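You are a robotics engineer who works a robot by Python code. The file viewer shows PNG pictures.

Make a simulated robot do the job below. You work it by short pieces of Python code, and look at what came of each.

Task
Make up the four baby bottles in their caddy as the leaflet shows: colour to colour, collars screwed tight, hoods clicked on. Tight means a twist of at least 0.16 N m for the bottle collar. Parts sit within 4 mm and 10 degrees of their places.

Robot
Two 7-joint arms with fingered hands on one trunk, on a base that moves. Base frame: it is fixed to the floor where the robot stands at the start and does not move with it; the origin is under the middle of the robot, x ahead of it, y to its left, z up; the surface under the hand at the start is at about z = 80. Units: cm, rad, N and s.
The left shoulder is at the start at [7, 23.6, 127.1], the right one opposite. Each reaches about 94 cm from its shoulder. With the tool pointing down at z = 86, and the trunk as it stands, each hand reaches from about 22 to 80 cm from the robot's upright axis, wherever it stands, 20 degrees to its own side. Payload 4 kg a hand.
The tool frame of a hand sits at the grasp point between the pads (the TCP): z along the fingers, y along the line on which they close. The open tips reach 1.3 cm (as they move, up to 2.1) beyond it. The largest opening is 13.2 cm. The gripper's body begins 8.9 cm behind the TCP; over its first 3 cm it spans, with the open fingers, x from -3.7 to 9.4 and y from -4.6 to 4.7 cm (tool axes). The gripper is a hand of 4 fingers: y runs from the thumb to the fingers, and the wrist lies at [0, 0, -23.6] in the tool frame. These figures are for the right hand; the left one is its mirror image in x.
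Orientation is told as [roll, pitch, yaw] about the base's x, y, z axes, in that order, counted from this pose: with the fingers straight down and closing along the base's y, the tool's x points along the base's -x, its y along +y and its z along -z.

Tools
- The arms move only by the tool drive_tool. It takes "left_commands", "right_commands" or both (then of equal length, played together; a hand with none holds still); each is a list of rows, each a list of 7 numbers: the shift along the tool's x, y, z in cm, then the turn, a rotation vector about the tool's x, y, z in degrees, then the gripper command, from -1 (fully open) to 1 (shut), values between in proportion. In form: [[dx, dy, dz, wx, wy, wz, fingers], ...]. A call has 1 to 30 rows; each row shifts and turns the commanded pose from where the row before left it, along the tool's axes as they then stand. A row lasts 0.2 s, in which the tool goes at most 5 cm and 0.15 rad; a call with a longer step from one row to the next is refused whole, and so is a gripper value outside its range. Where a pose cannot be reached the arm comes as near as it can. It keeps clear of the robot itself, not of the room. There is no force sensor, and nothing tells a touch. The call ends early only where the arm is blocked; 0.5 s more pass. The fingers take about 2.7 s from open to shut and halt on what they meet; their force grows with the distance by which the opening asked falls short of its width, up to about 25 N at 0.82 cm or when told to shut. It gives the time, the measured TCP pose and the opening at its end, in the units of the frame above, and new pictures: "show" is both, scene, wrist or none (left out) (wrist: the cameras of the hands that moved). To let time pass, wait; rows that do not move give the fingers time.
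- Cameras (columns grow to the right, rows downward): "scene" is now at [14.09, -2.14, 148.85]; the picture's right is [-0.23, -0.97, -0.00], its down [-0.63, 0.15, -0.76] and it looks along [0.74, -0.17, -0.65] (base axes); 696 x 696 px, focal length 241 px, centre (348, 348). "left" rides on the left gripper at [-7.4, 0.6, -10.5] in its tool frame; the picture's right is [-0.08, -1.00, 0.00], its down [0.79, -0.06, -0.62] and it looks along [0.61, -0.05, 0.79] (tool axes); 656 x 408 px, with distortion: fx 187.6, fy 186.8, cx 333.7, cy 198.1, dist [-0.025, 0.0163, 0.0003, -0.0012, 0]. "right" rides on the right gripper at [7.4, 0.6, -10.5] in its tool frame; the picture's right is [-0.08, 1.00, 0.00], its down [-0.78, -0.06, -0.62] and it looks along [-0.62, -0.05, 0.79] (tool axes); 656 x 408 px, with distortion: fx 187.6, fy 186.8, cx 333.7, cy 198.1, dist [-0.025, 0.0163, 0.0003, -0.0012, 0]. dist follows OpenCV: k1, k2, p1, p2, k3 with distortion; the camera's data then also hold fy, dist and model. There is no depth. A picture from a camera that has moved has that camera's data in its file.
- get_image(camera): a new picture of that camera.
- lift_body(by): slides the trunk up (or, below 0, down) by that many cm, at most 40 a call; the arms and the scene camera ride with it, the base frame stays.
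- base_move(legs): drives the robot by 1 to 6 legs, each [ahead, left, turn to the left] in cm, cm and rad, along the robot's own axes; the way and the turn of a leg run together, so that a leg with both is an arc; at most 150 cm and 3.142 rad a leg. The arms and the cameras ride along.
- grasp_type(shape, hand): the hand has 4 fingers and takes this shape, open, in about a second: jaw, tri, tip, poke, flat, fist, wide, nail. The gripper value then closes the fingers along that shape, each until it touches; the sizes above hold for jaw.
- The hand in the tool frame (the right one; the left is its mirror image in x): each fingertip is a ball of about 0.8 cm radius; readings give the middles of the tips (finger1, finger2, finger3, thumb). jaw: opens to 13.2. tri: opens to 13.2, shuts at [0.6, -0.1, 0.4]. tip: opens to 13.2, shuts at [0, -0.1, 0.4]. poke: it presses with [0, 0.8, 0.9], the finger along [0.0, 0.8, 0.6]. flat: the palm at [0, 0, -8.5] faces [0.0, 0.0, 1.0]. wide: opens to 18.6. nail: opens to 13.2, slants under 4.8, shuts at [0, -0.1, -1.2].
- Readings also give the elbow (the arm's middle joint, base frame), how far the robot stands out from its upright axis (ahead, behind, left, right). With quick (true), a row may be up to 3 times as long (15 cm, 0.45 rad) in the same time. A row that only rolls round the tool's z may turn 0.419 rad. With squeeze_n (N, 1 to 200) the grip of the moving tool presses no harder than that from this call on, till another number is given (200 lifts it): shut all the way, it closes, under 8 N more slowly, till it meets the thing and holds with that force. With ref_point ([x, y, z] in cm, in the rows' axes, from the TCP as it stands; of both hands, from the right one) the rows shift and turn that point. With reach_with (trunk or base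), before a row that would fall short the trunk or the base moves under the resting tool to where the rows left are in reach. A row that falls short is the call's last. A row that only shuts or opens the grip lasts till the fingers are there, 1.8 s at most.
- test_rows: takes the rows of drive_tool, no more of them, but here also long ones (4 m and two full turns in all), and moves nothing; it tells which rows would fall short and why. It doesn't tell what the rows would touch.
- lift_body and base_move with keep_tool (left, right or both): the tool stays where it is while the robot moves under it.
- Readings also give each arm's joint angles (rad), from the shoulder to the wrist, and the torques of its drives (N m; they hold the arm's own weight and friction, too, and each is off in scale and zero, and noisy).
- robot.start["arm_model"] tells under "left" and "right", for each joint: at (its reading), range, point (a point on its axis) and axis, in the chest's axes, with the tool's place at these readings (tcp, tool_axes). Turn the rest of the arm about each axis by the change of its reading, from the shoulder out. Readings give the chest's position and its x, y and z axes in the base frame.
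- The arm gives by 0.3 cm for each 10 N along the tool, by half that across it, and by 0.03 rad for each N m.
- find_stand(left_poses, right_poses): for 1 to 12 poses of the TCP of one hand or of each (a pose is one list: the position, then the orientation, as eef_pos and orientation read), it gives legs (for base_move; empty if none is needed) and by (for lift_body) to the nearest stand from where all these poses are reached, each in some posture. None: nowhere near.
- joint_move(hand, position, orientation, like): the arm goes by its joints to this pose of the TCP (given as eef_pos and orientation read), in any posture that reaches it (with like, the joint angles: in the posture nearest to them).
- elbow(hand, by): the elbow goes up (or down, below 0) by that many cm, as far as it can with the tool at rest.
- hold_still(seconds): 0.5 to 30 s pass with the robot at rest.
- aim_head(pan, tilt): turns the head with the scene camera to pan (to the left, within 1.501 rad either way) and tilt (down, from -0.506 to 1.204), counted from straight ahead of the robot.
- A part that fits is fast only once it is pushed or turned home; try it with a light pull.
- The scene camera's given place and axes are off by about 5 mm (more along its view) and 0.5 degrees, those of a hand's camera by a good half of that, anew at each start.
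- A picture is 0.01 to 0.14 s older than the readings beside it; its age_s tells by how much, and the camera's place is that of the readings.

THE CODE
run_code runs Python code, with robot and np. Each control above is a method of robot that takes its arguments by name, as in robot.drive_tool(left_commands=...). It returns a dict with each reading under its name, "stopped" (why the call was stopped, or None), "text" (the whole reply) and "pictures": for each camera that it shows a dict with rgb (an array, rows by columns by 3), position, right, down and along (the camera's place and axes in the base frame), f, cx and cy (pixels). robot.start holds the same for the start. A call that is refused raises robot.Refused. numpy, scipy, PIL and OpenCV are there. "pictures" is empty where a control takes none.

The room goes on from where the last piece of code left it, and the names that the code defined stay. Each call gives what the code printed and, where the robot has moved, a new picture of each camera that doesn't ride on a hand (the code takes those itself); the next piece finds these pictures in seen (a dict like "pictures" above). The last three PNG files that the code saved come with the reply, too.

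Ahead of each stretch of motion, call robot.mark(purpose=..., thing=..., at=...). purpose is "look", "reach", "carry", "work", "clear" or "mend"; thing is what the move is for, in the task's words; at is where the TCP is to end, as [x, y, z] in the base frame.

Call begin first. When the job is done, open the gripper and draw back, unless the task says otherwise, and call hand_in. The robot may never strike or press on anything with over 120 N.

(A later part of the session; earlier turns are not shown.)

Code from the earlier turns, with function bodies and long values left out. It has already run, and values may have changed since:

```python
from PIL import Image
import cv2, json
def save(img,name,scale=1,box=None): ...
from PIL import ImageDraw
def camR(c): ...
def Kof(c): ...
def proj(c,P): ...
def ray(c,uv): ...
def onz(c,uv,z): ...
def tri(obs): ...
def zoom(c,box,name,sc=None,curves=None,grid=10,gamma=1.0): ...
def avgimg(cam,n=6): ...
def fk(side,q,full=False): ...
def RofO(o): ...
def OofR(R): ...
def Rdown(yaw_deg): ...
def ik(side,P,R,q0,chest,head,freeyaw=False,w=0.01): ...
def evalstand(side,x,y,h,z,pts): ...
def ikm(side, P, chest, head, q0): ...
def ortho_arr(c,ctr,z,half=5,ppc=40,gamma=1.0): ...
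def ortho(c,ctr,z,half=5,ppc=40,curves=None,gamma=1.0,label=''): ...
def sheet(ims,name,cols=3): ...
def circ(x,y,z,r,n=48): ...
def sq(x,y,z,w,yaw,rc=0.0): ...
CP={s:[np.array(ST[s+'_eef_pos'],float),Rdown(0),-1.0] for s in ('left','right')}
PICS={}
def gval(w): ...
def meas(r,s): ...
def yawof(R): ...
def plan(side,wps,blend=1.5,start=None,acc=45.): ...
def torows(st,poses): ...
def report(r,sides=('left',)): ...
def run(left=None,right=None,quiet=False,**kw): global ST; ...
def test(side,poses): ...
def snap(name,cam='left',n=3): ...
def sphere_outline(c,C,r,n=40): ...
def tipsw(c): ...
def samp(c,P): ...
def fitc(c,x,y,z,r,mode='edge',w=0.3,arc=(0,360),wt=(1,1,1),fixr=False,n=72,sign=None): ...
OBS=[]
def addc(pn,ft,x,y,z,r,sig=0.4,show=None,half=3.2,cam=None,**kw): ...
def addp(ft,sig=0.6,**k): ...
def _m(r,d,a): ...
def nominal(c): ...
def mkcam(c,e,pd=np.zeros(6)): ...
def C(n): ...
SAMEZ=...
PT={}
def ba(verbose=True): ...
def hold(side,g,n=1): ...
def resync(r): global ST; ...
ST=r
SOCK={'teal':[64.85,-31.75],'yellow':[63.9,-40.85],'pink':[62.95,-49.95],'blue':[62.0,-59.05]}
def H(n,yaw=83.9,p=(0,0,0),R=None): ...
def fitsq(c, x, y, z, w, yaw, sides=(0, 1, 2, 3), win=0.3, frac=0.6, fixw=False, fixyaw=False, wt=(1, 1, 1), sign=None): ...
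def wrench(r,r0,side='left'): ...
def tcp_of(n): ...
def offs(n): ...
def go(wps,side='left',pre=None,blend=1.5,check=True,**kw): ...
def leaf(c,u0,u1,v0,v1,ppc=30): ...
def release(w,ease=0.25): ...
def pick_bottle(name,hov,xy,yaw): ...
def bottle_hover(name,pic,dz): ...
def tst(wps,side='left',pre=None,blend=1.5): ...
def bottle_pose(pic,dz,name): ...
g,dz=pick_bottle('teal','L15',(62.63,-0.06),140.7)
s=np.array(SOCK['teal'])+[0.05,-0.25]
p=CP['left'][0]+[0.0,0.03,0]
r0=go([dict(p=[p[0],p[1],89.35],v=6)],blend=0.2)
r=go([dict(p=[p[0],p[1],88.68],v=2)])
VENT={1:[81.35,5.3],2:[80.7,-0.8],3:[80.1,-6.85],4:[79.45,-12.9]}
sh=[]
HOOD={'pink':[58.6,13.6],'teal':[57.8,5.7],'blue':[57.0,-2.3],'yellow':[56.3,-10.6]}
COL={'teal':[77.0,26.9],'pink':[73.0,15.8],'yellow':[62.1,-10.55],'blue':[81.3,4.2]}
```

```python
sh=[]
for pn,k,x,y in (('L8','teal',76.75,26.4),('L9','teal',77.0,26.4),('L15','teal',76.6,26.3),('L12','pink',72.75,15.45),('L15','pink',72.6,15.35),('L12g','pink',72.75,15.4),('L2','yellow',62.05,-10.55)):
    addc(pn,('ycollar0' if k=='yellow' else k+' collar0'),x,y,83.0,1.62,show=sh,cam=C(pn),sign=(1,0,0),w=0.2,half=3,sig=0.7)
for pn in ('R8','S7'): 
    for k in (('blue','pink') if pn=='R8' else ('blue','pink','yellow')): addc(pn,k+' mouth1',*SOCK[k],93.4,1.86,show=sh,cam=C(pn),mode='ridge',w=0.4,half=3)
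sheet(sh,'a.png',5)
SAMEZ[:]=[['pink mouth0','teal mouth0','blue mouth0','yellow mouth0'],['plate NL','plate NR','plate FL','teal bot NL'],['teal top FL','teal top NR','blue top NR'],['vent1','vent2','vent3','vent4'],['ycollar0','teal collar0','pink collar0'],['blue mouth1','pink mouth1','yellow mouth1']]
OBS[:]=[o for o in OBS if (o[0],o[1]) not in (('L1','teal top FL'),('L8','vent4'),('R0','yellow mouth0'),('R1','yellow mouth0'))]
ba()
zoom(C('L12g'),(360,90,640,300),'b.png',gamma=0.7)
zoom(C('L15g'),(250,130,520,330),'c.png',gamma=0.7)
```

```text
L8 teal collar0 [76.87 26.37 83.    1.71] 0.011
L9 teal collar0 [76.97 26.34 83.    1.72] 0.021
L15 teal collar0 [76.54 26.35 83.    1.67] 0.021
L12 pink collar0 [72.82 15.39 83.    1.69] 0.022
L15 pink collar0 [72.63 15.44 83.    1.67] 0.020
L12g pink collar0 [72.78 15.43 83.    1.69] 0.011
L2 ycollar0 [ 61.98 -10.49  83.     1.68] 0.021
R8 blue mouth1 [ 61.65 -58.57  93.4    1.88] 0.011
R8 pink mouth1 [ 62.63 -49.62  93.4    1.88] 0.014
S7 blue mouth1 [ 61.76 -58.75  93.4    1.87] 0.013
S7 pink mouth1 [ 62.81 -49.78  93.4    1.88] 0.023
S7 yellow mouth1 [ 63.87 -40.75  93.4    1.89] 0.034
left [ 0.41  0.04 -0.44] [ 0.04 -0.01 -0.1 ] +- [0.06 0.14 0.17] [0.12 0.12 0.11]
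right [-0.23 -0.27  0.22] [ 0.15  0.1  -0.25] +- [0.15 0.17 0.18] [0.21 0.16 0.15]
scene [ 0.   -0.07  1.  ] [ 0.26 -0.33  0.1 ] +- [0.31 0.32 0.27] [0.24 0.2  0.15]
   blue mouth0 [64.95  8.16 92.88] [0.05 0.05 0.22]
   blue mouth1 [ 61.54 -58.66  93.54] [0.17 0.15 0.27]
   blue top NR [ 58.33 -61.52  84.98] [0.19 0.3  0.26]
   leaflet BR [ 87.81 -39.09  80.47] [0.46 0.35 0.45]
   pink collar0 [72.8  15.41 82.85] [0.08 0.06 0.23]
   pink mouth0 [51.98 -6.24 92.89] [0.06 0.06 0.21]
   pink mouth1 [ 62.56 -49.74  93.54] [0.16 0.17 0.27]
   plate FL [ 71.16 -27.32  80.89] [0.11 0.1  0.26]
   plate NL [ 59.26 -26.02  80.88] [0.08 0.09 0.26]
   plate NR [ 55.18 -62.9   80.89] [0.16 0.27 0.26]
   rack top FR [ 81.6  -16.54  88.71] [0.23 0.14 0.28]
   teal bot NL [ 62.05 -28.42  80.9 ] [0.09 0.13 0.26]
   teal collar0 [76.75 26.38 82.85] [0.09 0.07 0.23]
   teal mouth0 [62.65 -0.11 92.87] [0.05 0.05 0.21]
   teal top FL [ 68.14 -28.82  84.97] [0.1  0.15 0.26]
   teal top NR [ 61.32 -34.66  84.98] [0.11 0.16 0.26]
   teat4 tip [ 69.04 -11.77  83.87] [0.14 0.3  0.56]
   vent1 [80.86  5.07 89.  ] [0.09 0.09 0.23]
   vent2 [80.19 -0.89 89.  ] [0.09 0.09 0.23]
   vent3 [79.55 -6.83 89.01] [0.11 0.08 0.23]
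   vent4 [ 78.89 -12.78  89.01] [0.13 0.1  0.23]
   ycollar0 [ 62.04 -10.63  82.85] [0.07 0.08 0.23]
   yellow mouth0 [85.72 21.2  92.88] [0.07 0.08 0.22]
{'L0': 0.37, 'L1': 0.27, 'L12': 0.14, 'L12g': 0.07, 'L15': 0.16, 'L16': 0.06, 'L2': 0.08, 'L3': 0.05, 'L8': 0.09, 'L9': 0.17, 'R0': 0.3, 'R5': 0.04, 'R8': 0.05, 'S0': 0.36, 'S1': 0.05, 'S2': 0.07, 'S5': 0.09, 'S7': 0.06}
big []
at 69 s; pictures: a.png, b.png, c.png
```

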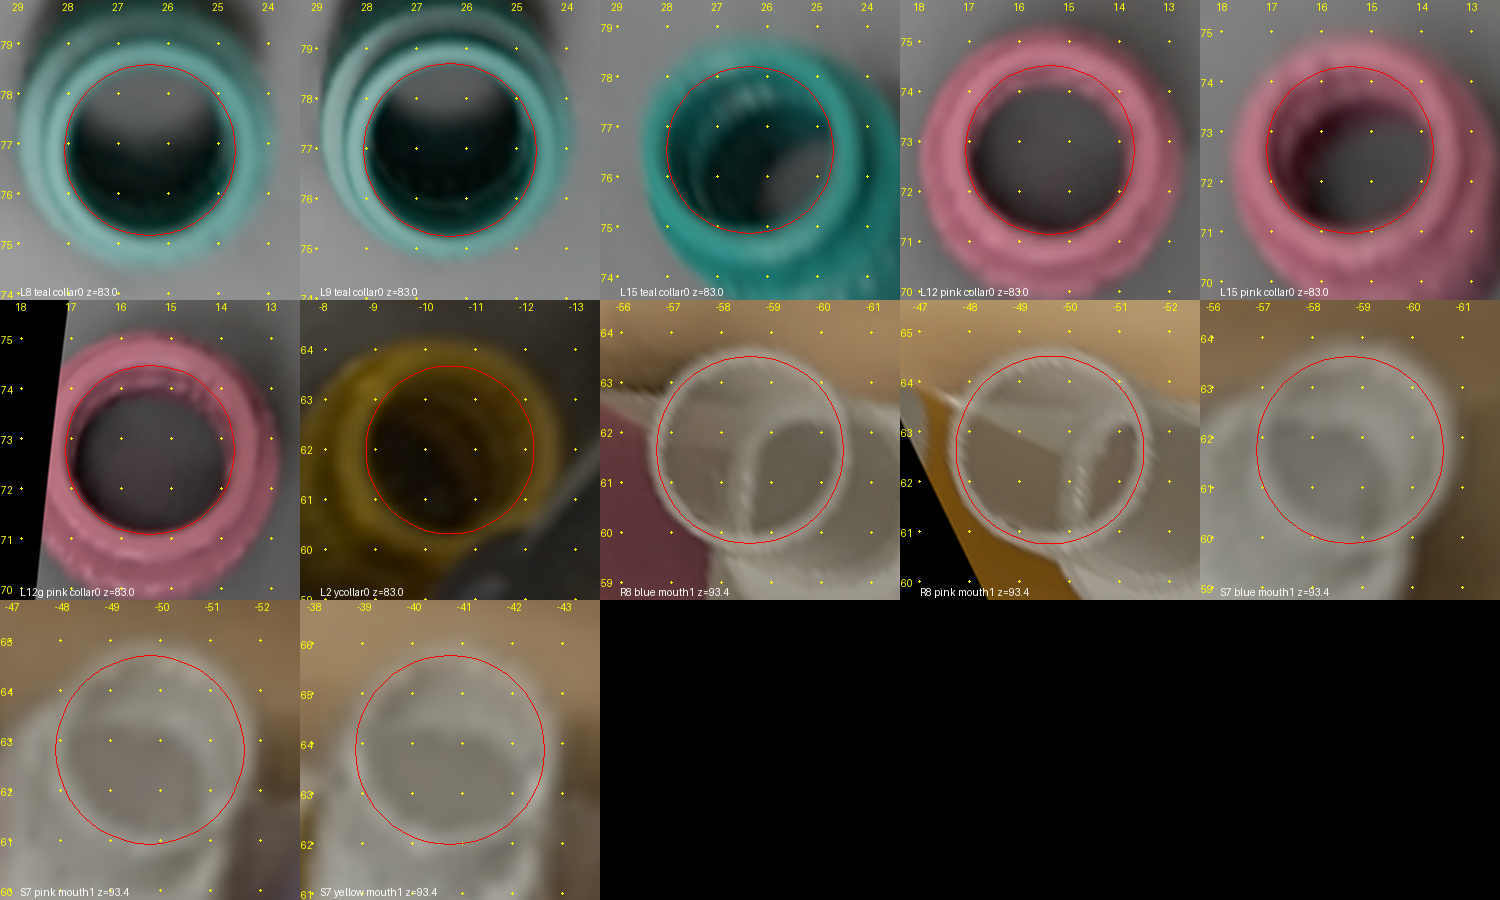

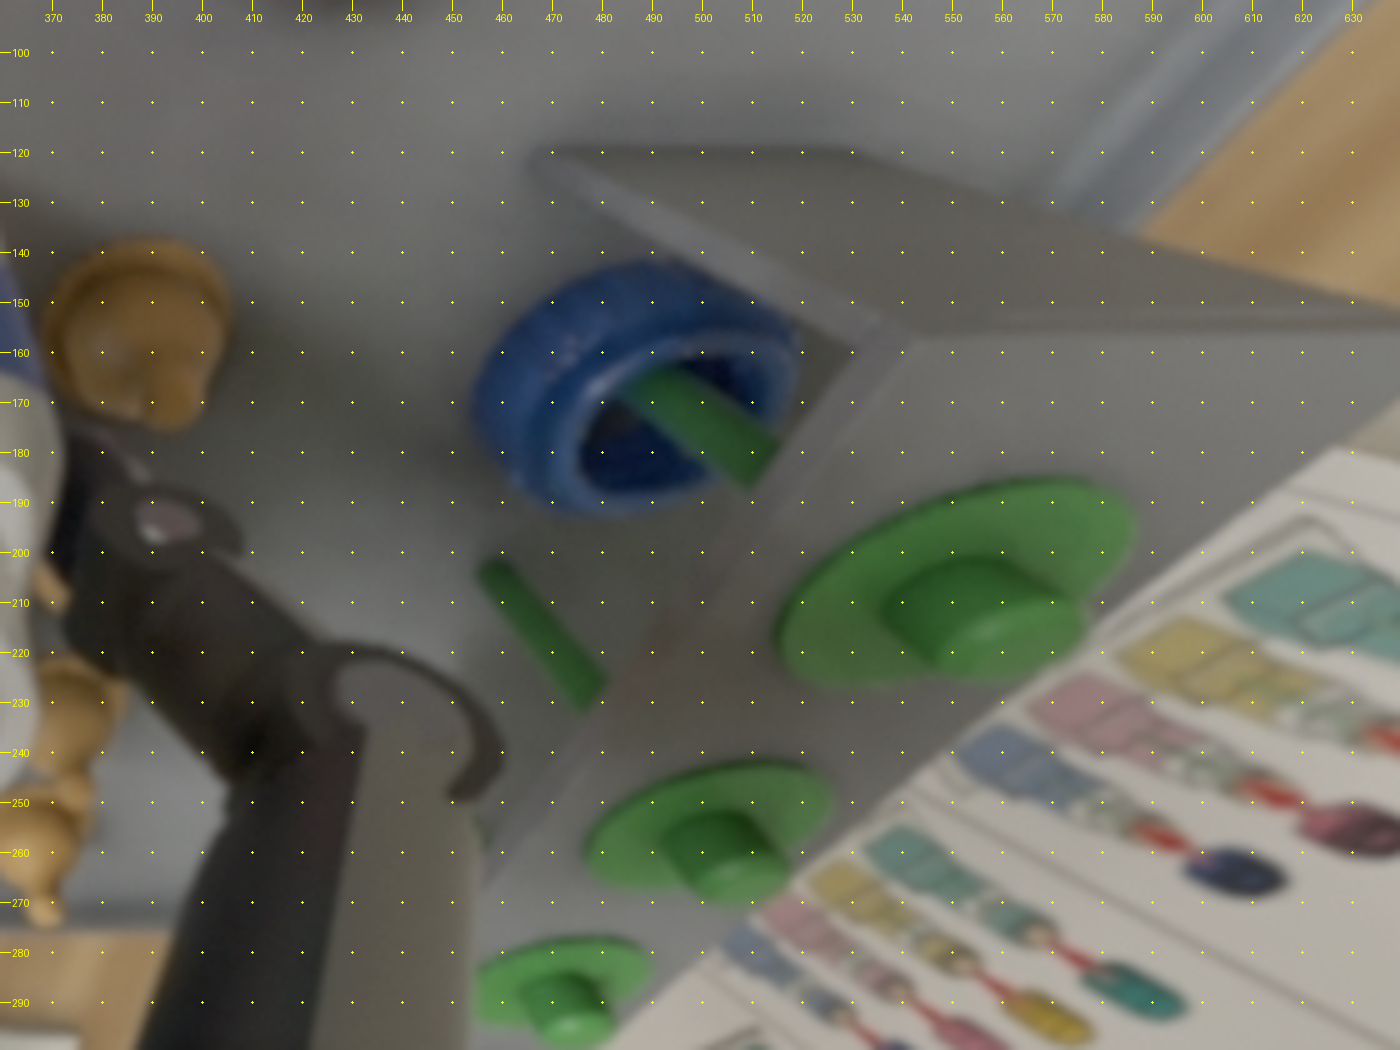

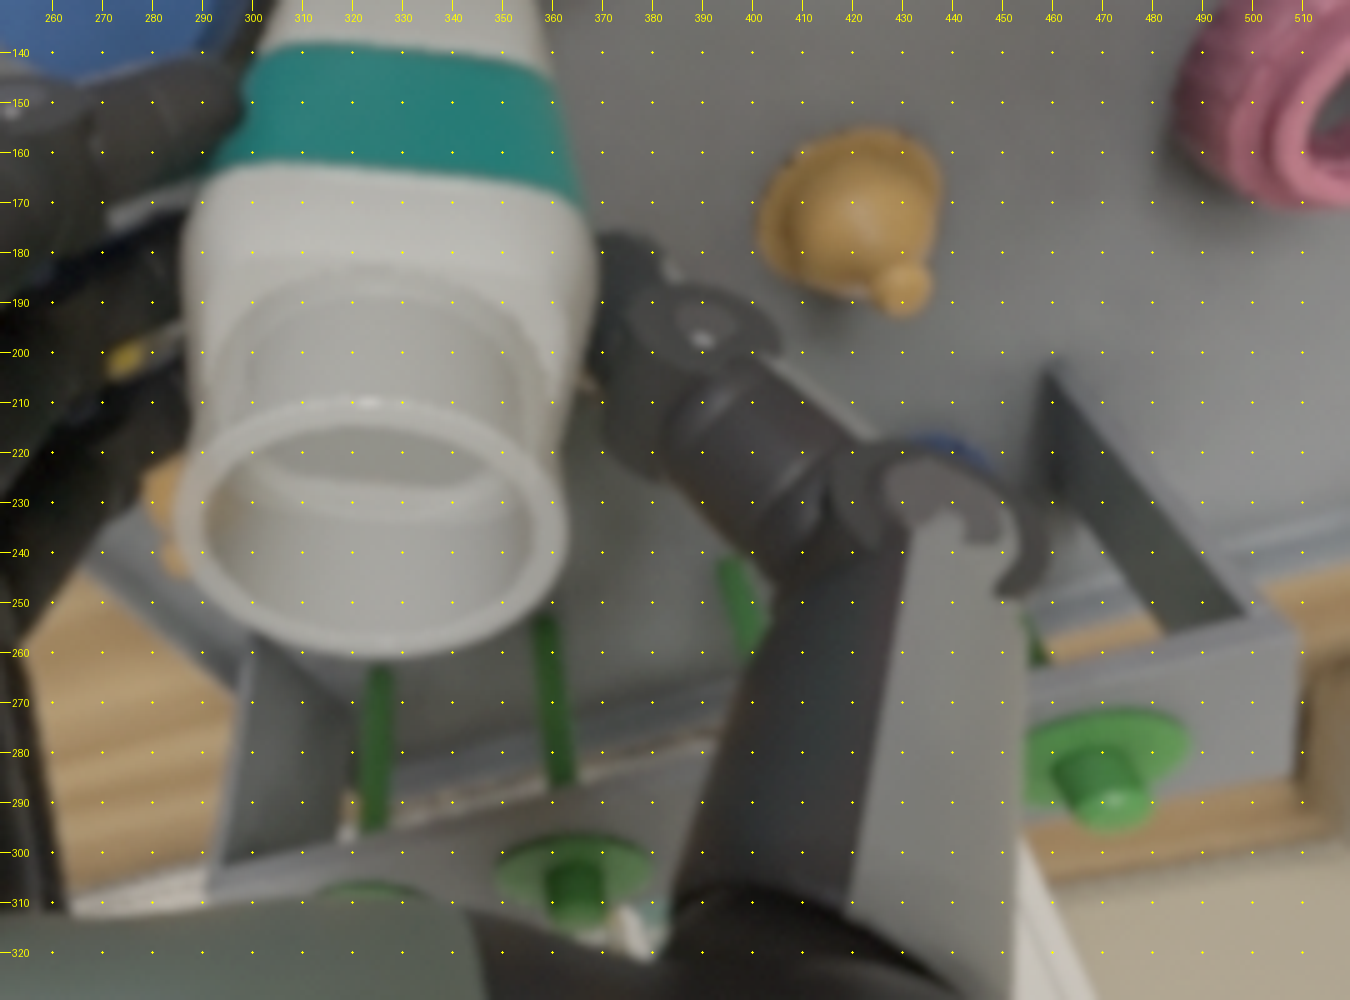

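```python
def crop(c,P,half,curves=None,size=480,gamma=0.7,label=''):
    """virtual camera looking at P, upright"""
    P=np.array(P,float); d=P-c['position']; D=np.linalg.norm(d); d/=D
    r=np.cross(d,[0,0,1.]); r/=np.linalg.norm(r); dn=np.cross(d,r)
    g=(np.arange(size)+0.5)/size*2*half-half
    Q=P+g[None,:,None]*r+g[:,None,None]*dn
    uv=proj(c,Q.reshape(-1,3)).astype(np.float32); a=(255*(c['rgb']/255.)**gamma).astype(np.uint8)
    im=Image.fromarray(cv2.remap(a,uv[:,0].reshape(size,size),uv[:,1].reshape(size,size),cv2.INTER_CUBIC)); dr=ImageDraw.Draw(im)
    for cv in (curves or []):
        e=np.atleast_2d(cv)-c['position']; t=D/(e@d); xy=np.stack([(e@r)*t,(e@dn)*t],1); xy=(xy+half)/(2*half)*size
        if len(xy)==1: p=xy[0]; dr.line([p[0]-5,p[1],p[0]+5,p[1]],fill=(255,0,0)); dr.line([p[0],p[1]-5,p[0],p[1]+5],fill=(255,0,0))
        else: dr.line([tuple(p) for p in xy],fill=(255,0,0),width=1)
    dr.text((4,4),label,fill=(255,255,255)); return im
for k in VENT: VENT[k]=list(PT['vent%d'%k][:2])
def ventm(x,y,z): return [circ(x,y,z,2.02),circ(x,y,z,0.85),circ(x,y,z+1.2,0.85),circ(x,y,z-7.2,0.35)]
TEAT={1:[71.05,6.15],2:[70.35,0.2],3:[69.7,-5.75],4:[69.05,-11.7]}
def teatm(x,y,z): return [circ(x,y,z,1.85),circ(x,y,z+0.25,1.85),circ(x,y,z+0.3,1.45),circ(x,y,z+3.1,0.5),np.array([[x,y,z+3.6]])]
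def colm(x,y,z): return [circ(x,y,z,2.6),circ(x,y,z+1.8,2.6),circ(x,y,z+2.45,2.2),circ(x,y,z+2.45,1.68)]
COL['pink']=list(PT['pink collar0'][:2]);COL['teal']=list(PT['teal collar0'][:2]);COL['yellow']=list(PT['ycollar0'][:2])
sh=[crop(C('L12g'),VENT[2]+[86],4.5,ventm(*VENT[2],89.0)),crop(C('L12g'),VENT[1]+[89],3,ventm(*VENT[1],89.0)),crop(C('L2'),VENT[4]+[86],4.5,ventm(*VENT[4],89.0)),
 crop(C('L15g'),TEAT[1]+[82],3,teatm(*TEAT[1],80.4)),crop(C('L2'),TEAT[4]+[82],3,teatm(*TEAT[4],80.4)),crop(C('L12'),TEAT[3]+[82],3,teatm(*TEAT[3],80.4)),
 crop(C('L15g'),COL['pink']+[82],3.5,colm(*COL['pink'],80.4)),crop(C('L15'),COL['teal']+[82],3.5,colm(*COL['teal'],80.4)),crop(C('L12g'),[81.3,4.2,82],3.5,colm(81.3,4.2,80.4))]
sheet(sh,'a.png')
```

```text
at 69 s; pictures: a.png
```

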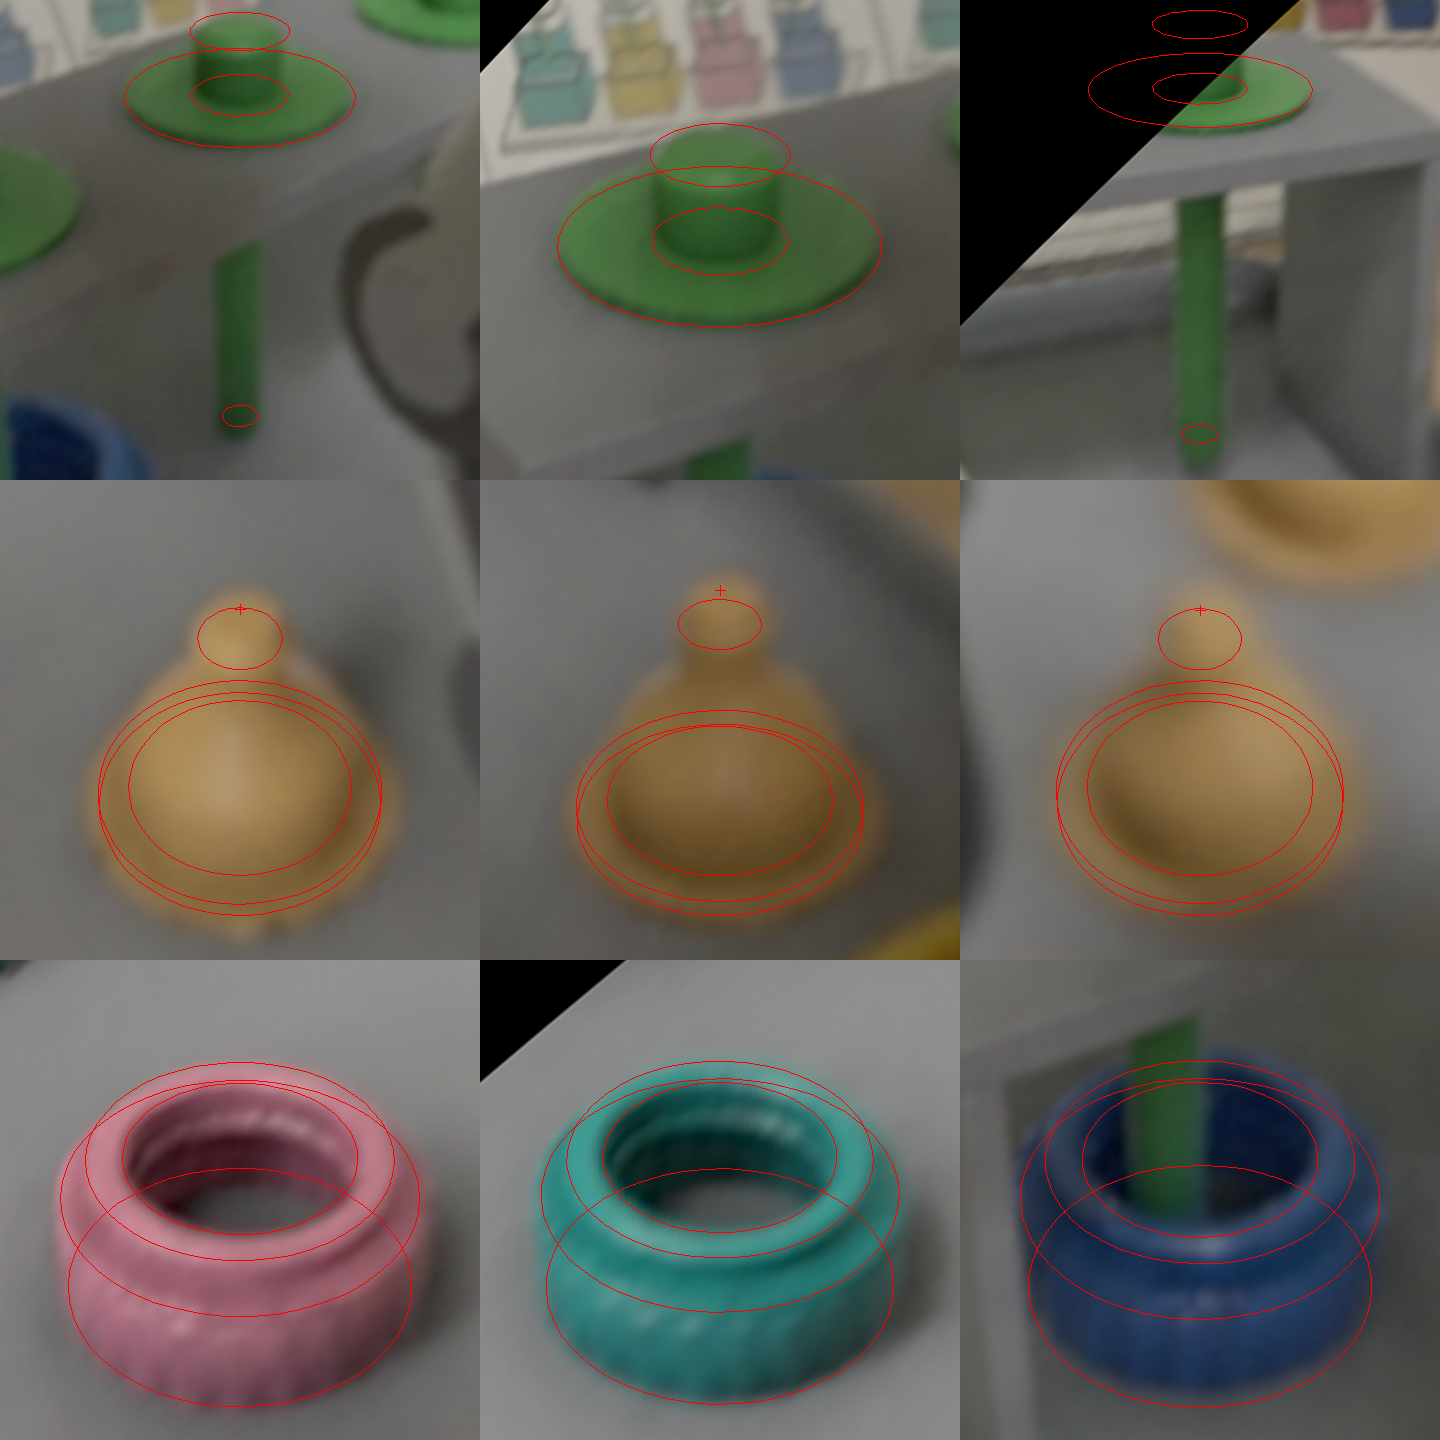

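```python
robot.mark(purpose='reach',thing='vent',at=VENT[4]+[90.4])
p=CP['left'][0]
r=go([dict(p=[p[0],p[1],97],v=14),dict(p=[76,-17,96],v=18,g=gval(3.2)),dict(p=[VENT[4][0]+0.1,VENT[4][1]-0.25,92.8],v=12,g=gval(2.8))],pre=release(6.8),blend=1.3)
print(r['left_fingertips'])
c=snap('V4h'); snap('S8','scene'); snap('R9','right'); save(c['rgb'],'a.png',2)
sh=[]
for k in (4,3): addc('V4h','vent%d'%k,*VENT[k],89.05,2.02,show=sh,cam=C('V4h'),sign=(0,1,0),w=0.4,half=3,sig=0.6)
addc('S8','teal mouth1',*SOCK['teal'],93.4,1.86,show=sh,cam=C('S8'),mode='ridge',w=0.4,half=3)
sheet(sh,'b.png',4); print(offs('V4h'))
c=C('V4h'); zoom(c,(260,110,420,240),'c.png',curves=[sphere_outline(c,t,0.8) for t in tipsw(c)],gamma=0.6)
```

```text
left t 73.4 pos [ 79.14 -12.94  92.62] yaw 84.1 err [ 0.15  0.09 -0.18] [-0.58 -0.05  0.05] w 2.98 stop None
   q [1.702, 1.044, -2.11, 1.709, -1.129, 0.01, -0.689] tq [18.16, -0.7, 8.65, -0.34, -0.13, -0.18, 0.2] chest z 135.0 elbow [61.73, 6.58, 136.25]
[[-2.31, 2.15, 0.51], [0.02, 2.21, 0.53], [2.27, 2.25, 0.51], [-0.02, -2.4, 0.31]]
V4h vent4 [ 78.98 -12.76  89.05   1.99] 0.011
V4h vent3 [79.67 -6.85 89.05  1.99] 0.001
S8 teal mouth1 [ 64.71 -31.83  93.4    1.86] 0.035
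[ 0.01  0.11 -0.12]
at 73 s; pictures: scene, a.png, b.png, c.png
```

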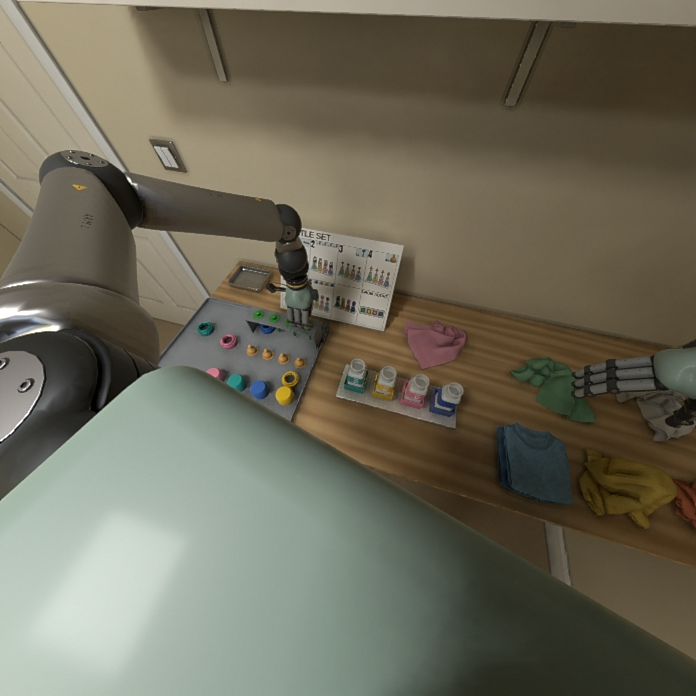

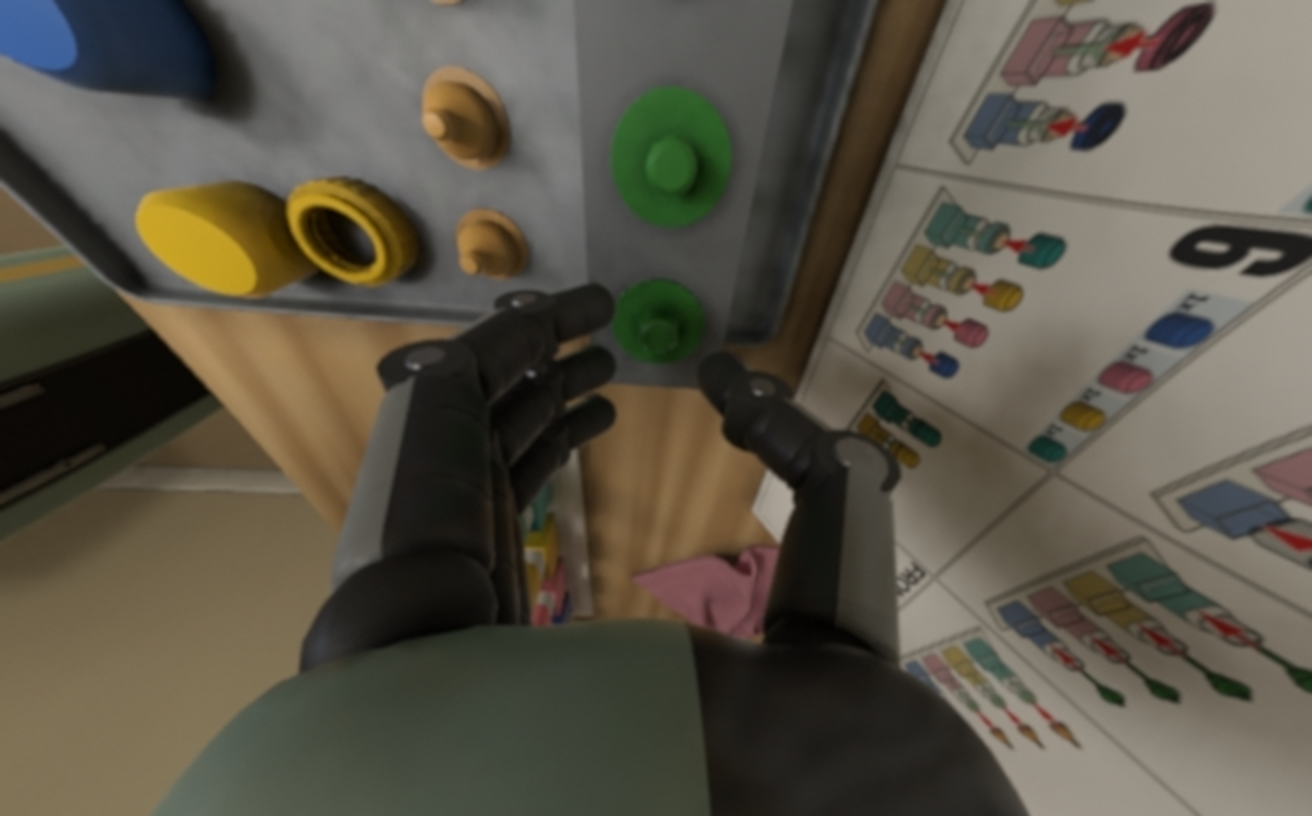

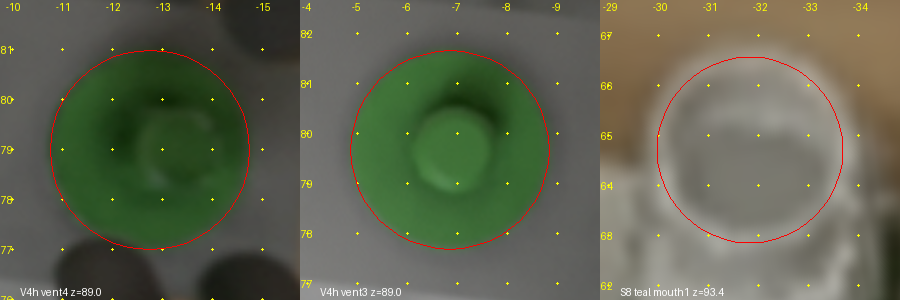

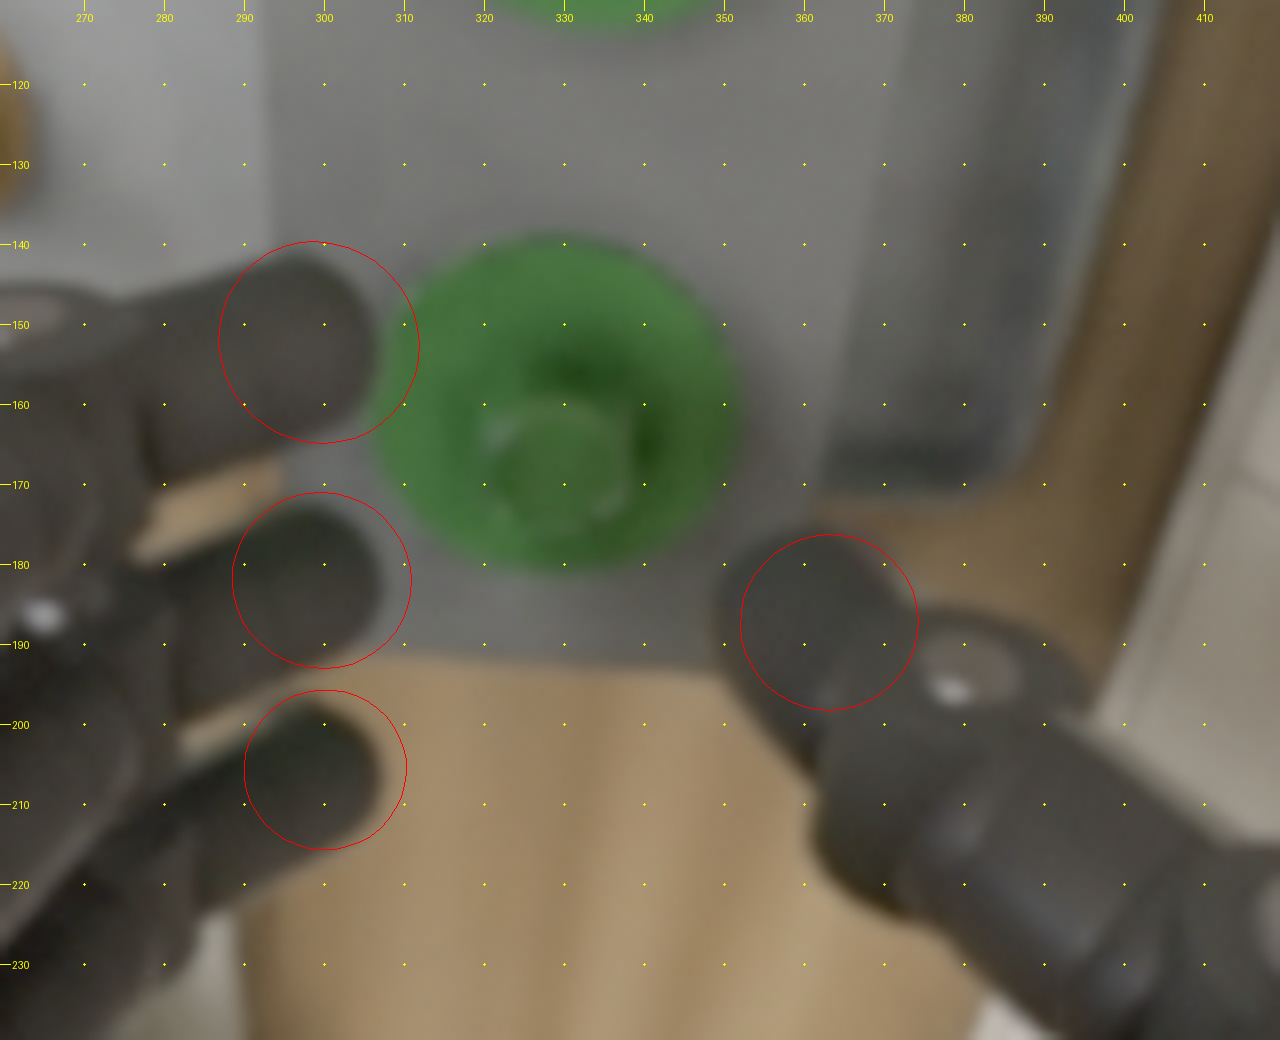

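```python
g=np.array([78.93,-12.76,90.42])-offs('V4h')
r0=ST
r=go([dict(p=g,v=4,g=gval(2.4))]); print(wrench(r,r0),r['left_fingertips'])
snap('V4d'); print(tcp_of('V4d'))
def tipsH(n): 
    return np.array(PICS[n]['tips'])@Rdown(83.9).T
h=H('V4d'); zoom(h,(260,110,420,240),'c.png',curves=[sphere_outline(h,t,0.8) for t in tipsH('V4d')],gamma=0.6)
c=C('V4d'); print(fitc(c,78.98,-12.76,89.05,2.0,sign=(0,1,0),arc=(30,130),fixr=True))
```

```text
left t 74.7 pos [ 78.81 -12.86  90.4 ] yaw 84.2 err [-0.11  0.01 -0.14] [-0.41 -0.07  0.17] w 2.45 stop None
   q [1.649, 1.03, -2.117, 1.679, -1.08, -0.007, -0.703] tq [18.5, 0.66, 7.89, 0.06, -0.01, -0.14, 0.14] chest z 135.0 elbow [61.96, 6.67, 135.15]
[-1.4   1.5  -0.56 -0.58 -0.43 -0.06] [[-2.34, 2.0, 0.54], [0.01, 1.87, 0.47], [2.28, 1.93, 0.44], [-0.01, -2.07, 0.28]]
[ 78.81 -12.85  90.42]
(array([ 78.88, -12.86,  89.05,   2.  ]), np.float64(0.010299682658079679))
at 75 s; pictures: scene, c.png
```

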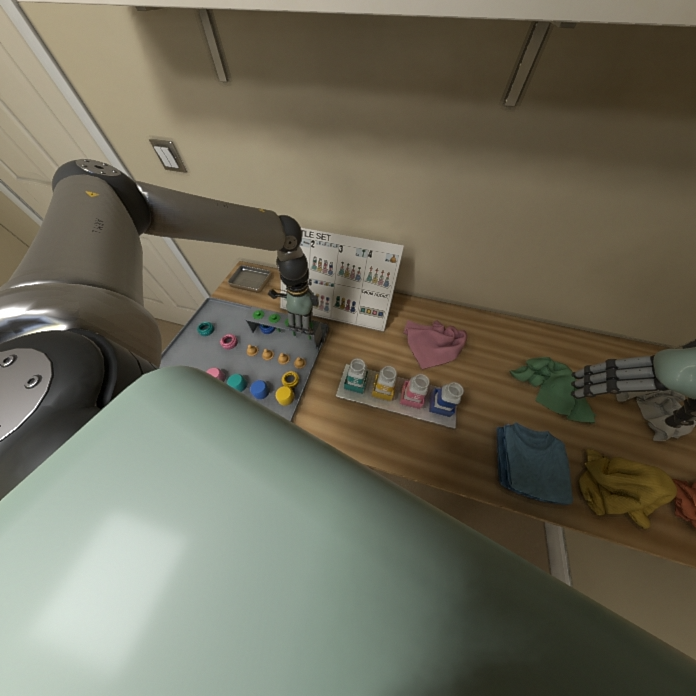

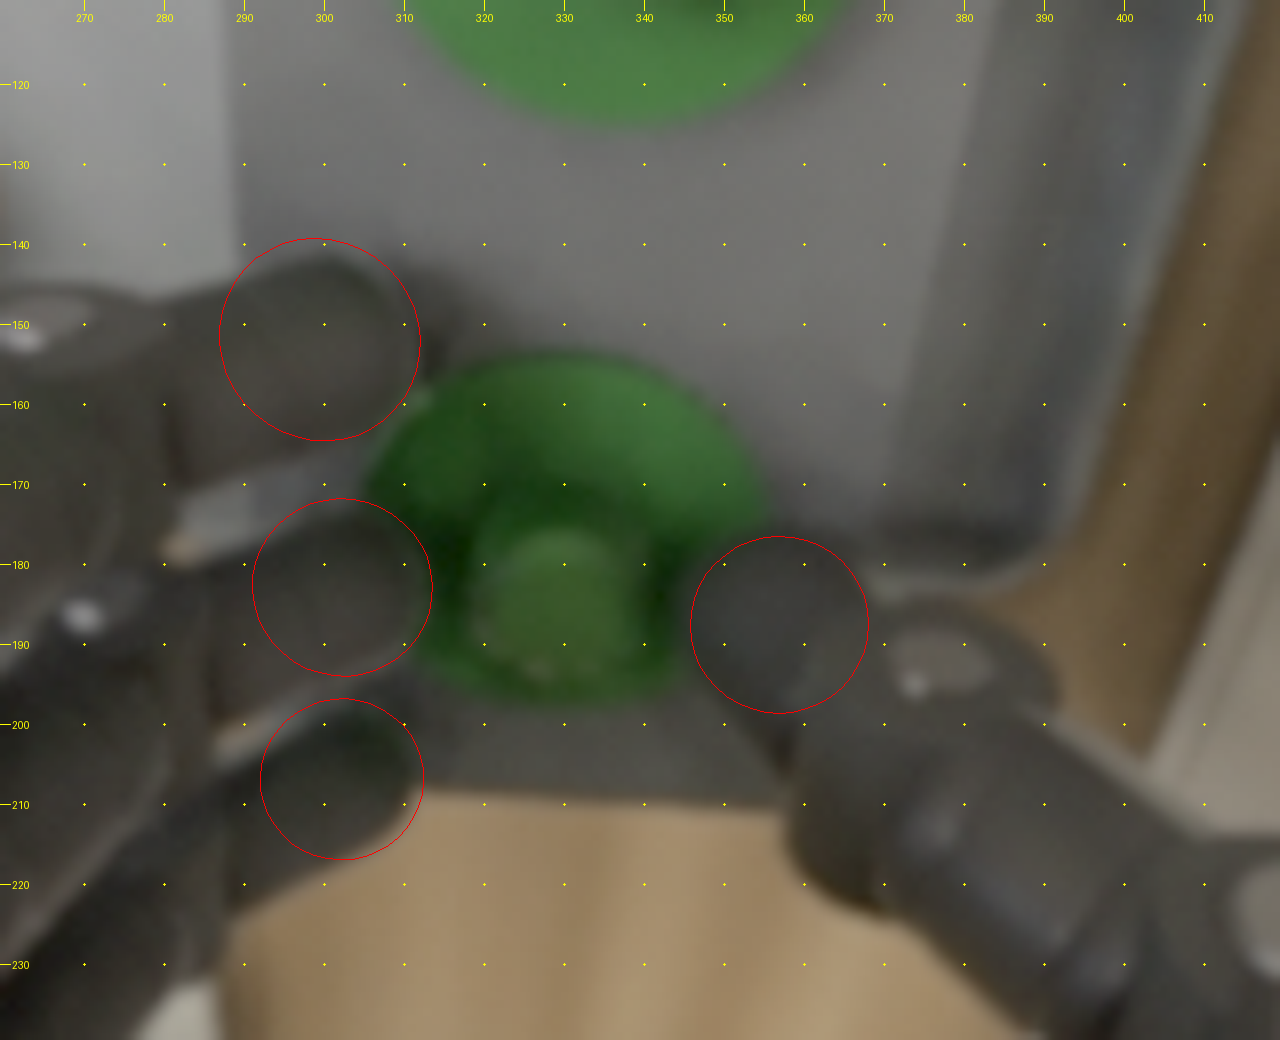

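```python
r0=ST
r=go([dict(p=CP['left'][0]-[0,0,0.22],v=2)]); print(wrench(r,r0),r['left_fingertips'])
```

```text
left t 75.3 pos [ 78.95 -12.7   90.3 ] yaw 84.3 err [ 0.03  0.17 -0.02] [-0.47 -0.12  0.28] w 2.5 stop None
   q [1.648, 1.026, -2.115, 1.676, -1.08, -0.007, -0.705] tq [16.58, -0.39, 7.55, -0.23, 0.27, -0.07, 0.15] chest z 135.01 elbow [61.91, 6.15, 134.94]
[ 1.81 -1.59 -4.49  0.23  0.4   0.01] [[-2.34, 2.0, 0.54], [0.05, 1.88, 0.52], [2.28, 1.93, 0.44], [-0.02, -2.28, 0.24]]
at 75 s; pictures: scene
```

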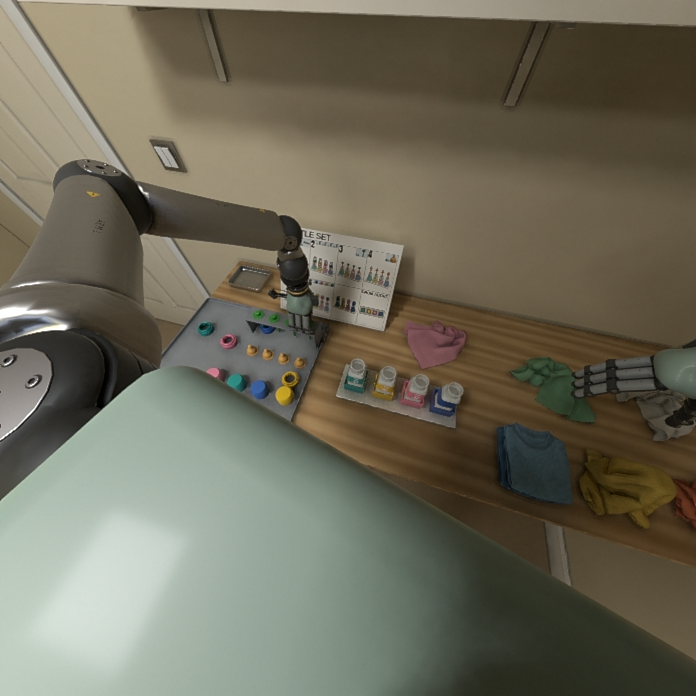

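```python
p,R,_=CP['left']; p=p+[0,0,0.13]
r=run(left=[(p,R,gval(2.4)),(p,R,1.0)],squeeze_n=6); print(r['left_fingertips'],wrench(r,r0))
snap('V4g')
robot.mark(purpose='carry',thing='vent',at=SOCK['blue']+[95])
r=go([dict(p=p+[0,0,1.5],v=4),dict(p=p+[0,0,9.3],v=8)],blend=0); print(r['left_fingertips'])
snap('V4u')
zoom(C('V4g'),(260,110,420,240),'a.png',gamma=0.6); zoom(C('V4u'),(260,80,420,240),'b.png',gamma=0.6)
```

```text
left t 76.6 pos [ 78.91 -12.68  90.34] yaw 84.3 err [-0.01  0.19 -0.11] [-0.47 -0.12  0.28] w 1.18 stop None
   q [1.648, 1.028, -2.115, 1.677, -1.08, -0.007, -0.705] tq [17.6, -0.49, 8.02, -0.27, 0.1, -0.36, 0.26] chest z 135.0 elbow [61.97, 6.58, 135.33]
[[-2.29, 1.0, 0.46], [-0.03, 1.32, 0.51], [2.24, 0.75, 0.52], [-0.03, -2.0, 0.46]] [ 1.42 -1.65 -2.11  0.53  0.17  0.12]
left t 78.7 pos [ 78.92 -12.74  99.62] yaw 84.1 err [ 0.    0.13 -0.13] [-0.18 -0.04  0.05] w 1.03 stop None
   q [1.85, 1.084, -2.073, 1.785, -1.292, 0.072, -0.661] tq [18.48, -2.35, 8.85, -0.78, -0.14, -0.13, 0.17] chest z 135.03 elbow [60.22, 7.96, 138.9]
[[-2.28, 0.74, 0.5], [-0.06, 1.42, 0.49], [2.29, 0.56, 0.57], [-0.05, -1.96, 0.45]]
at 79 s; pictures: scene, a.png, b.png
```

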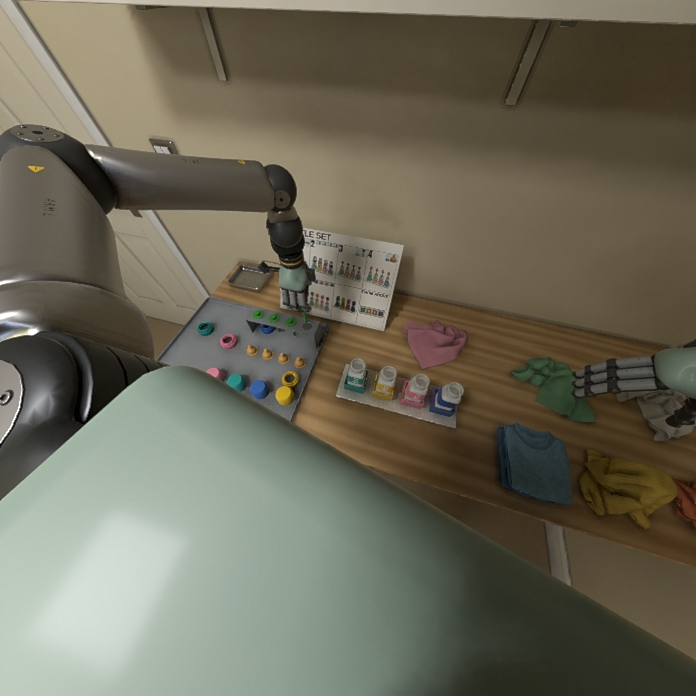

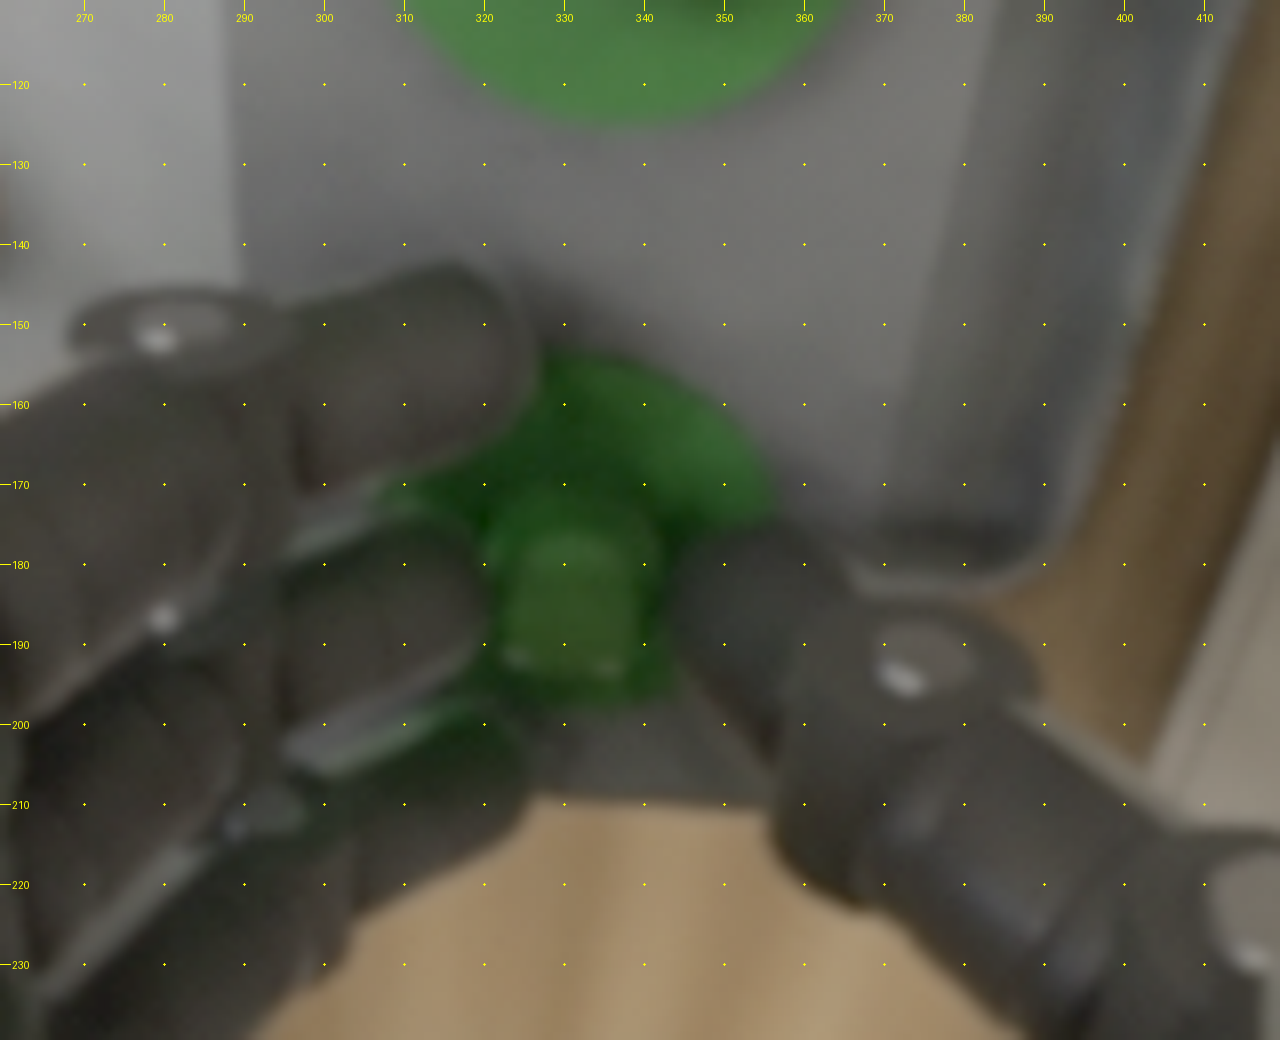

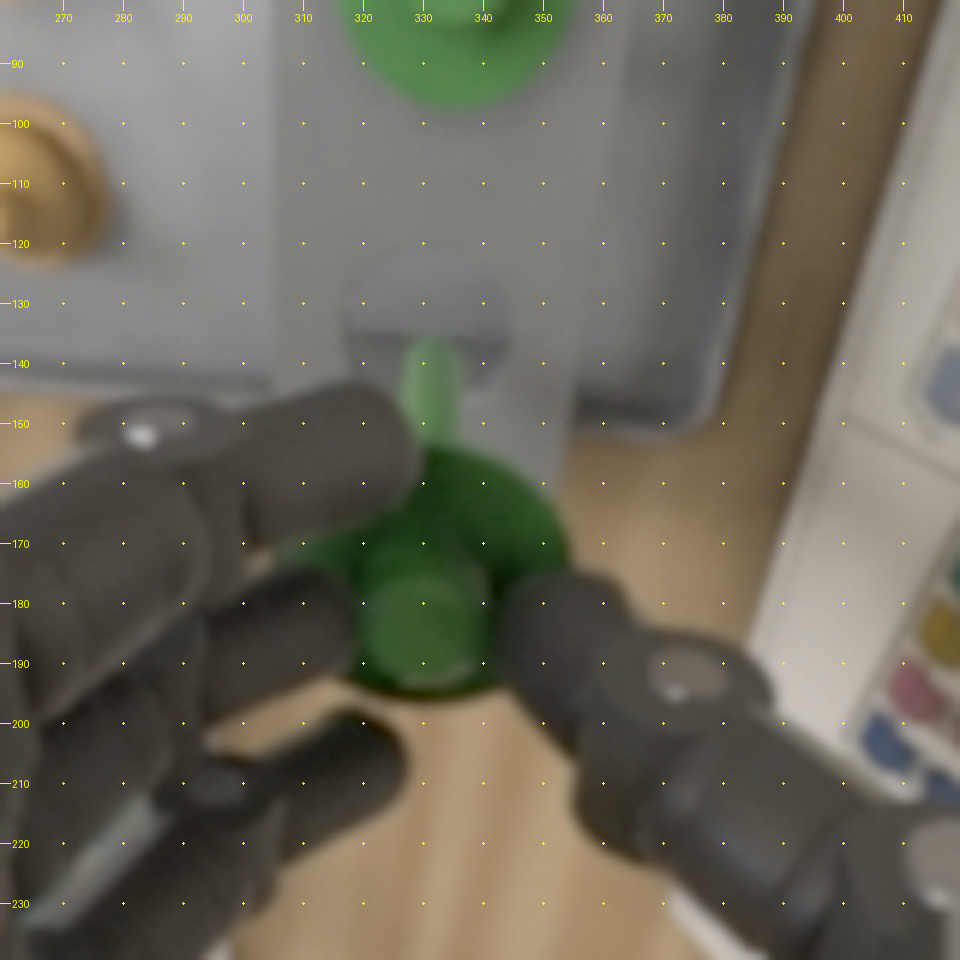

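```python
def vent_inhand(n,show=None):
    h=H(n); d,e=fitc(h,0.2,0,-1.3,2.0,sign=(0,1,0),arc=(15,85),fixr=True,w=0.5,n=30)
    d2,e2=fitc(h,d[0],d[1],-1.3,2.0,sign=(1,0,0),arc=(230,290),fixr=True,w=0.4,n=20)
    if show is not None: show.append(ortho(h,(0,0),-1.3,3.5,60,curves=[circ(*d),circ(d[0],d[1],-0.2,0.78),circ(d[0],d[1],-9.3,0.4)],gamma=0.55))
    print('disc in hand',d,d2); return d
sh=[]; d=vent_inhand('V4u',sh); sheet(sh,'a.png')
MOUTH={'blue':[61.75,-58.62],'pink':[62.72,-49.65],'yellow':[63.8,-40.68],'teal':[64.75,-31.72]}
def vent_carry(name,mid,off):
    m=np.array(MOUTH[name])-off-[-0.05,0.17]
    robot.mark(purpose='carry',thing='vent',at=[m[0],m[1],95])
    return go([dict(p=q,v=20) for q in mid]+[dict(p=[m[0],m[1],104.6],v=20),dict(p=[m[0],m[1],96.5],v=10)],blend=1.0)
print(tst([dict(p=[78.9,-12.9,100.3]),dict(p=[70,-35,104]),dict(p=[61.6,-58.7,104.6]),dict(p=[61.6,-58.7,95])]))
```

```text
disc in hand [ 0.02  0.16 -1.3   2.  ] [ 0.2   0.18 -1.3   2.  ]
every row is in reach
at 79 s; pictures: scene, a.png
```

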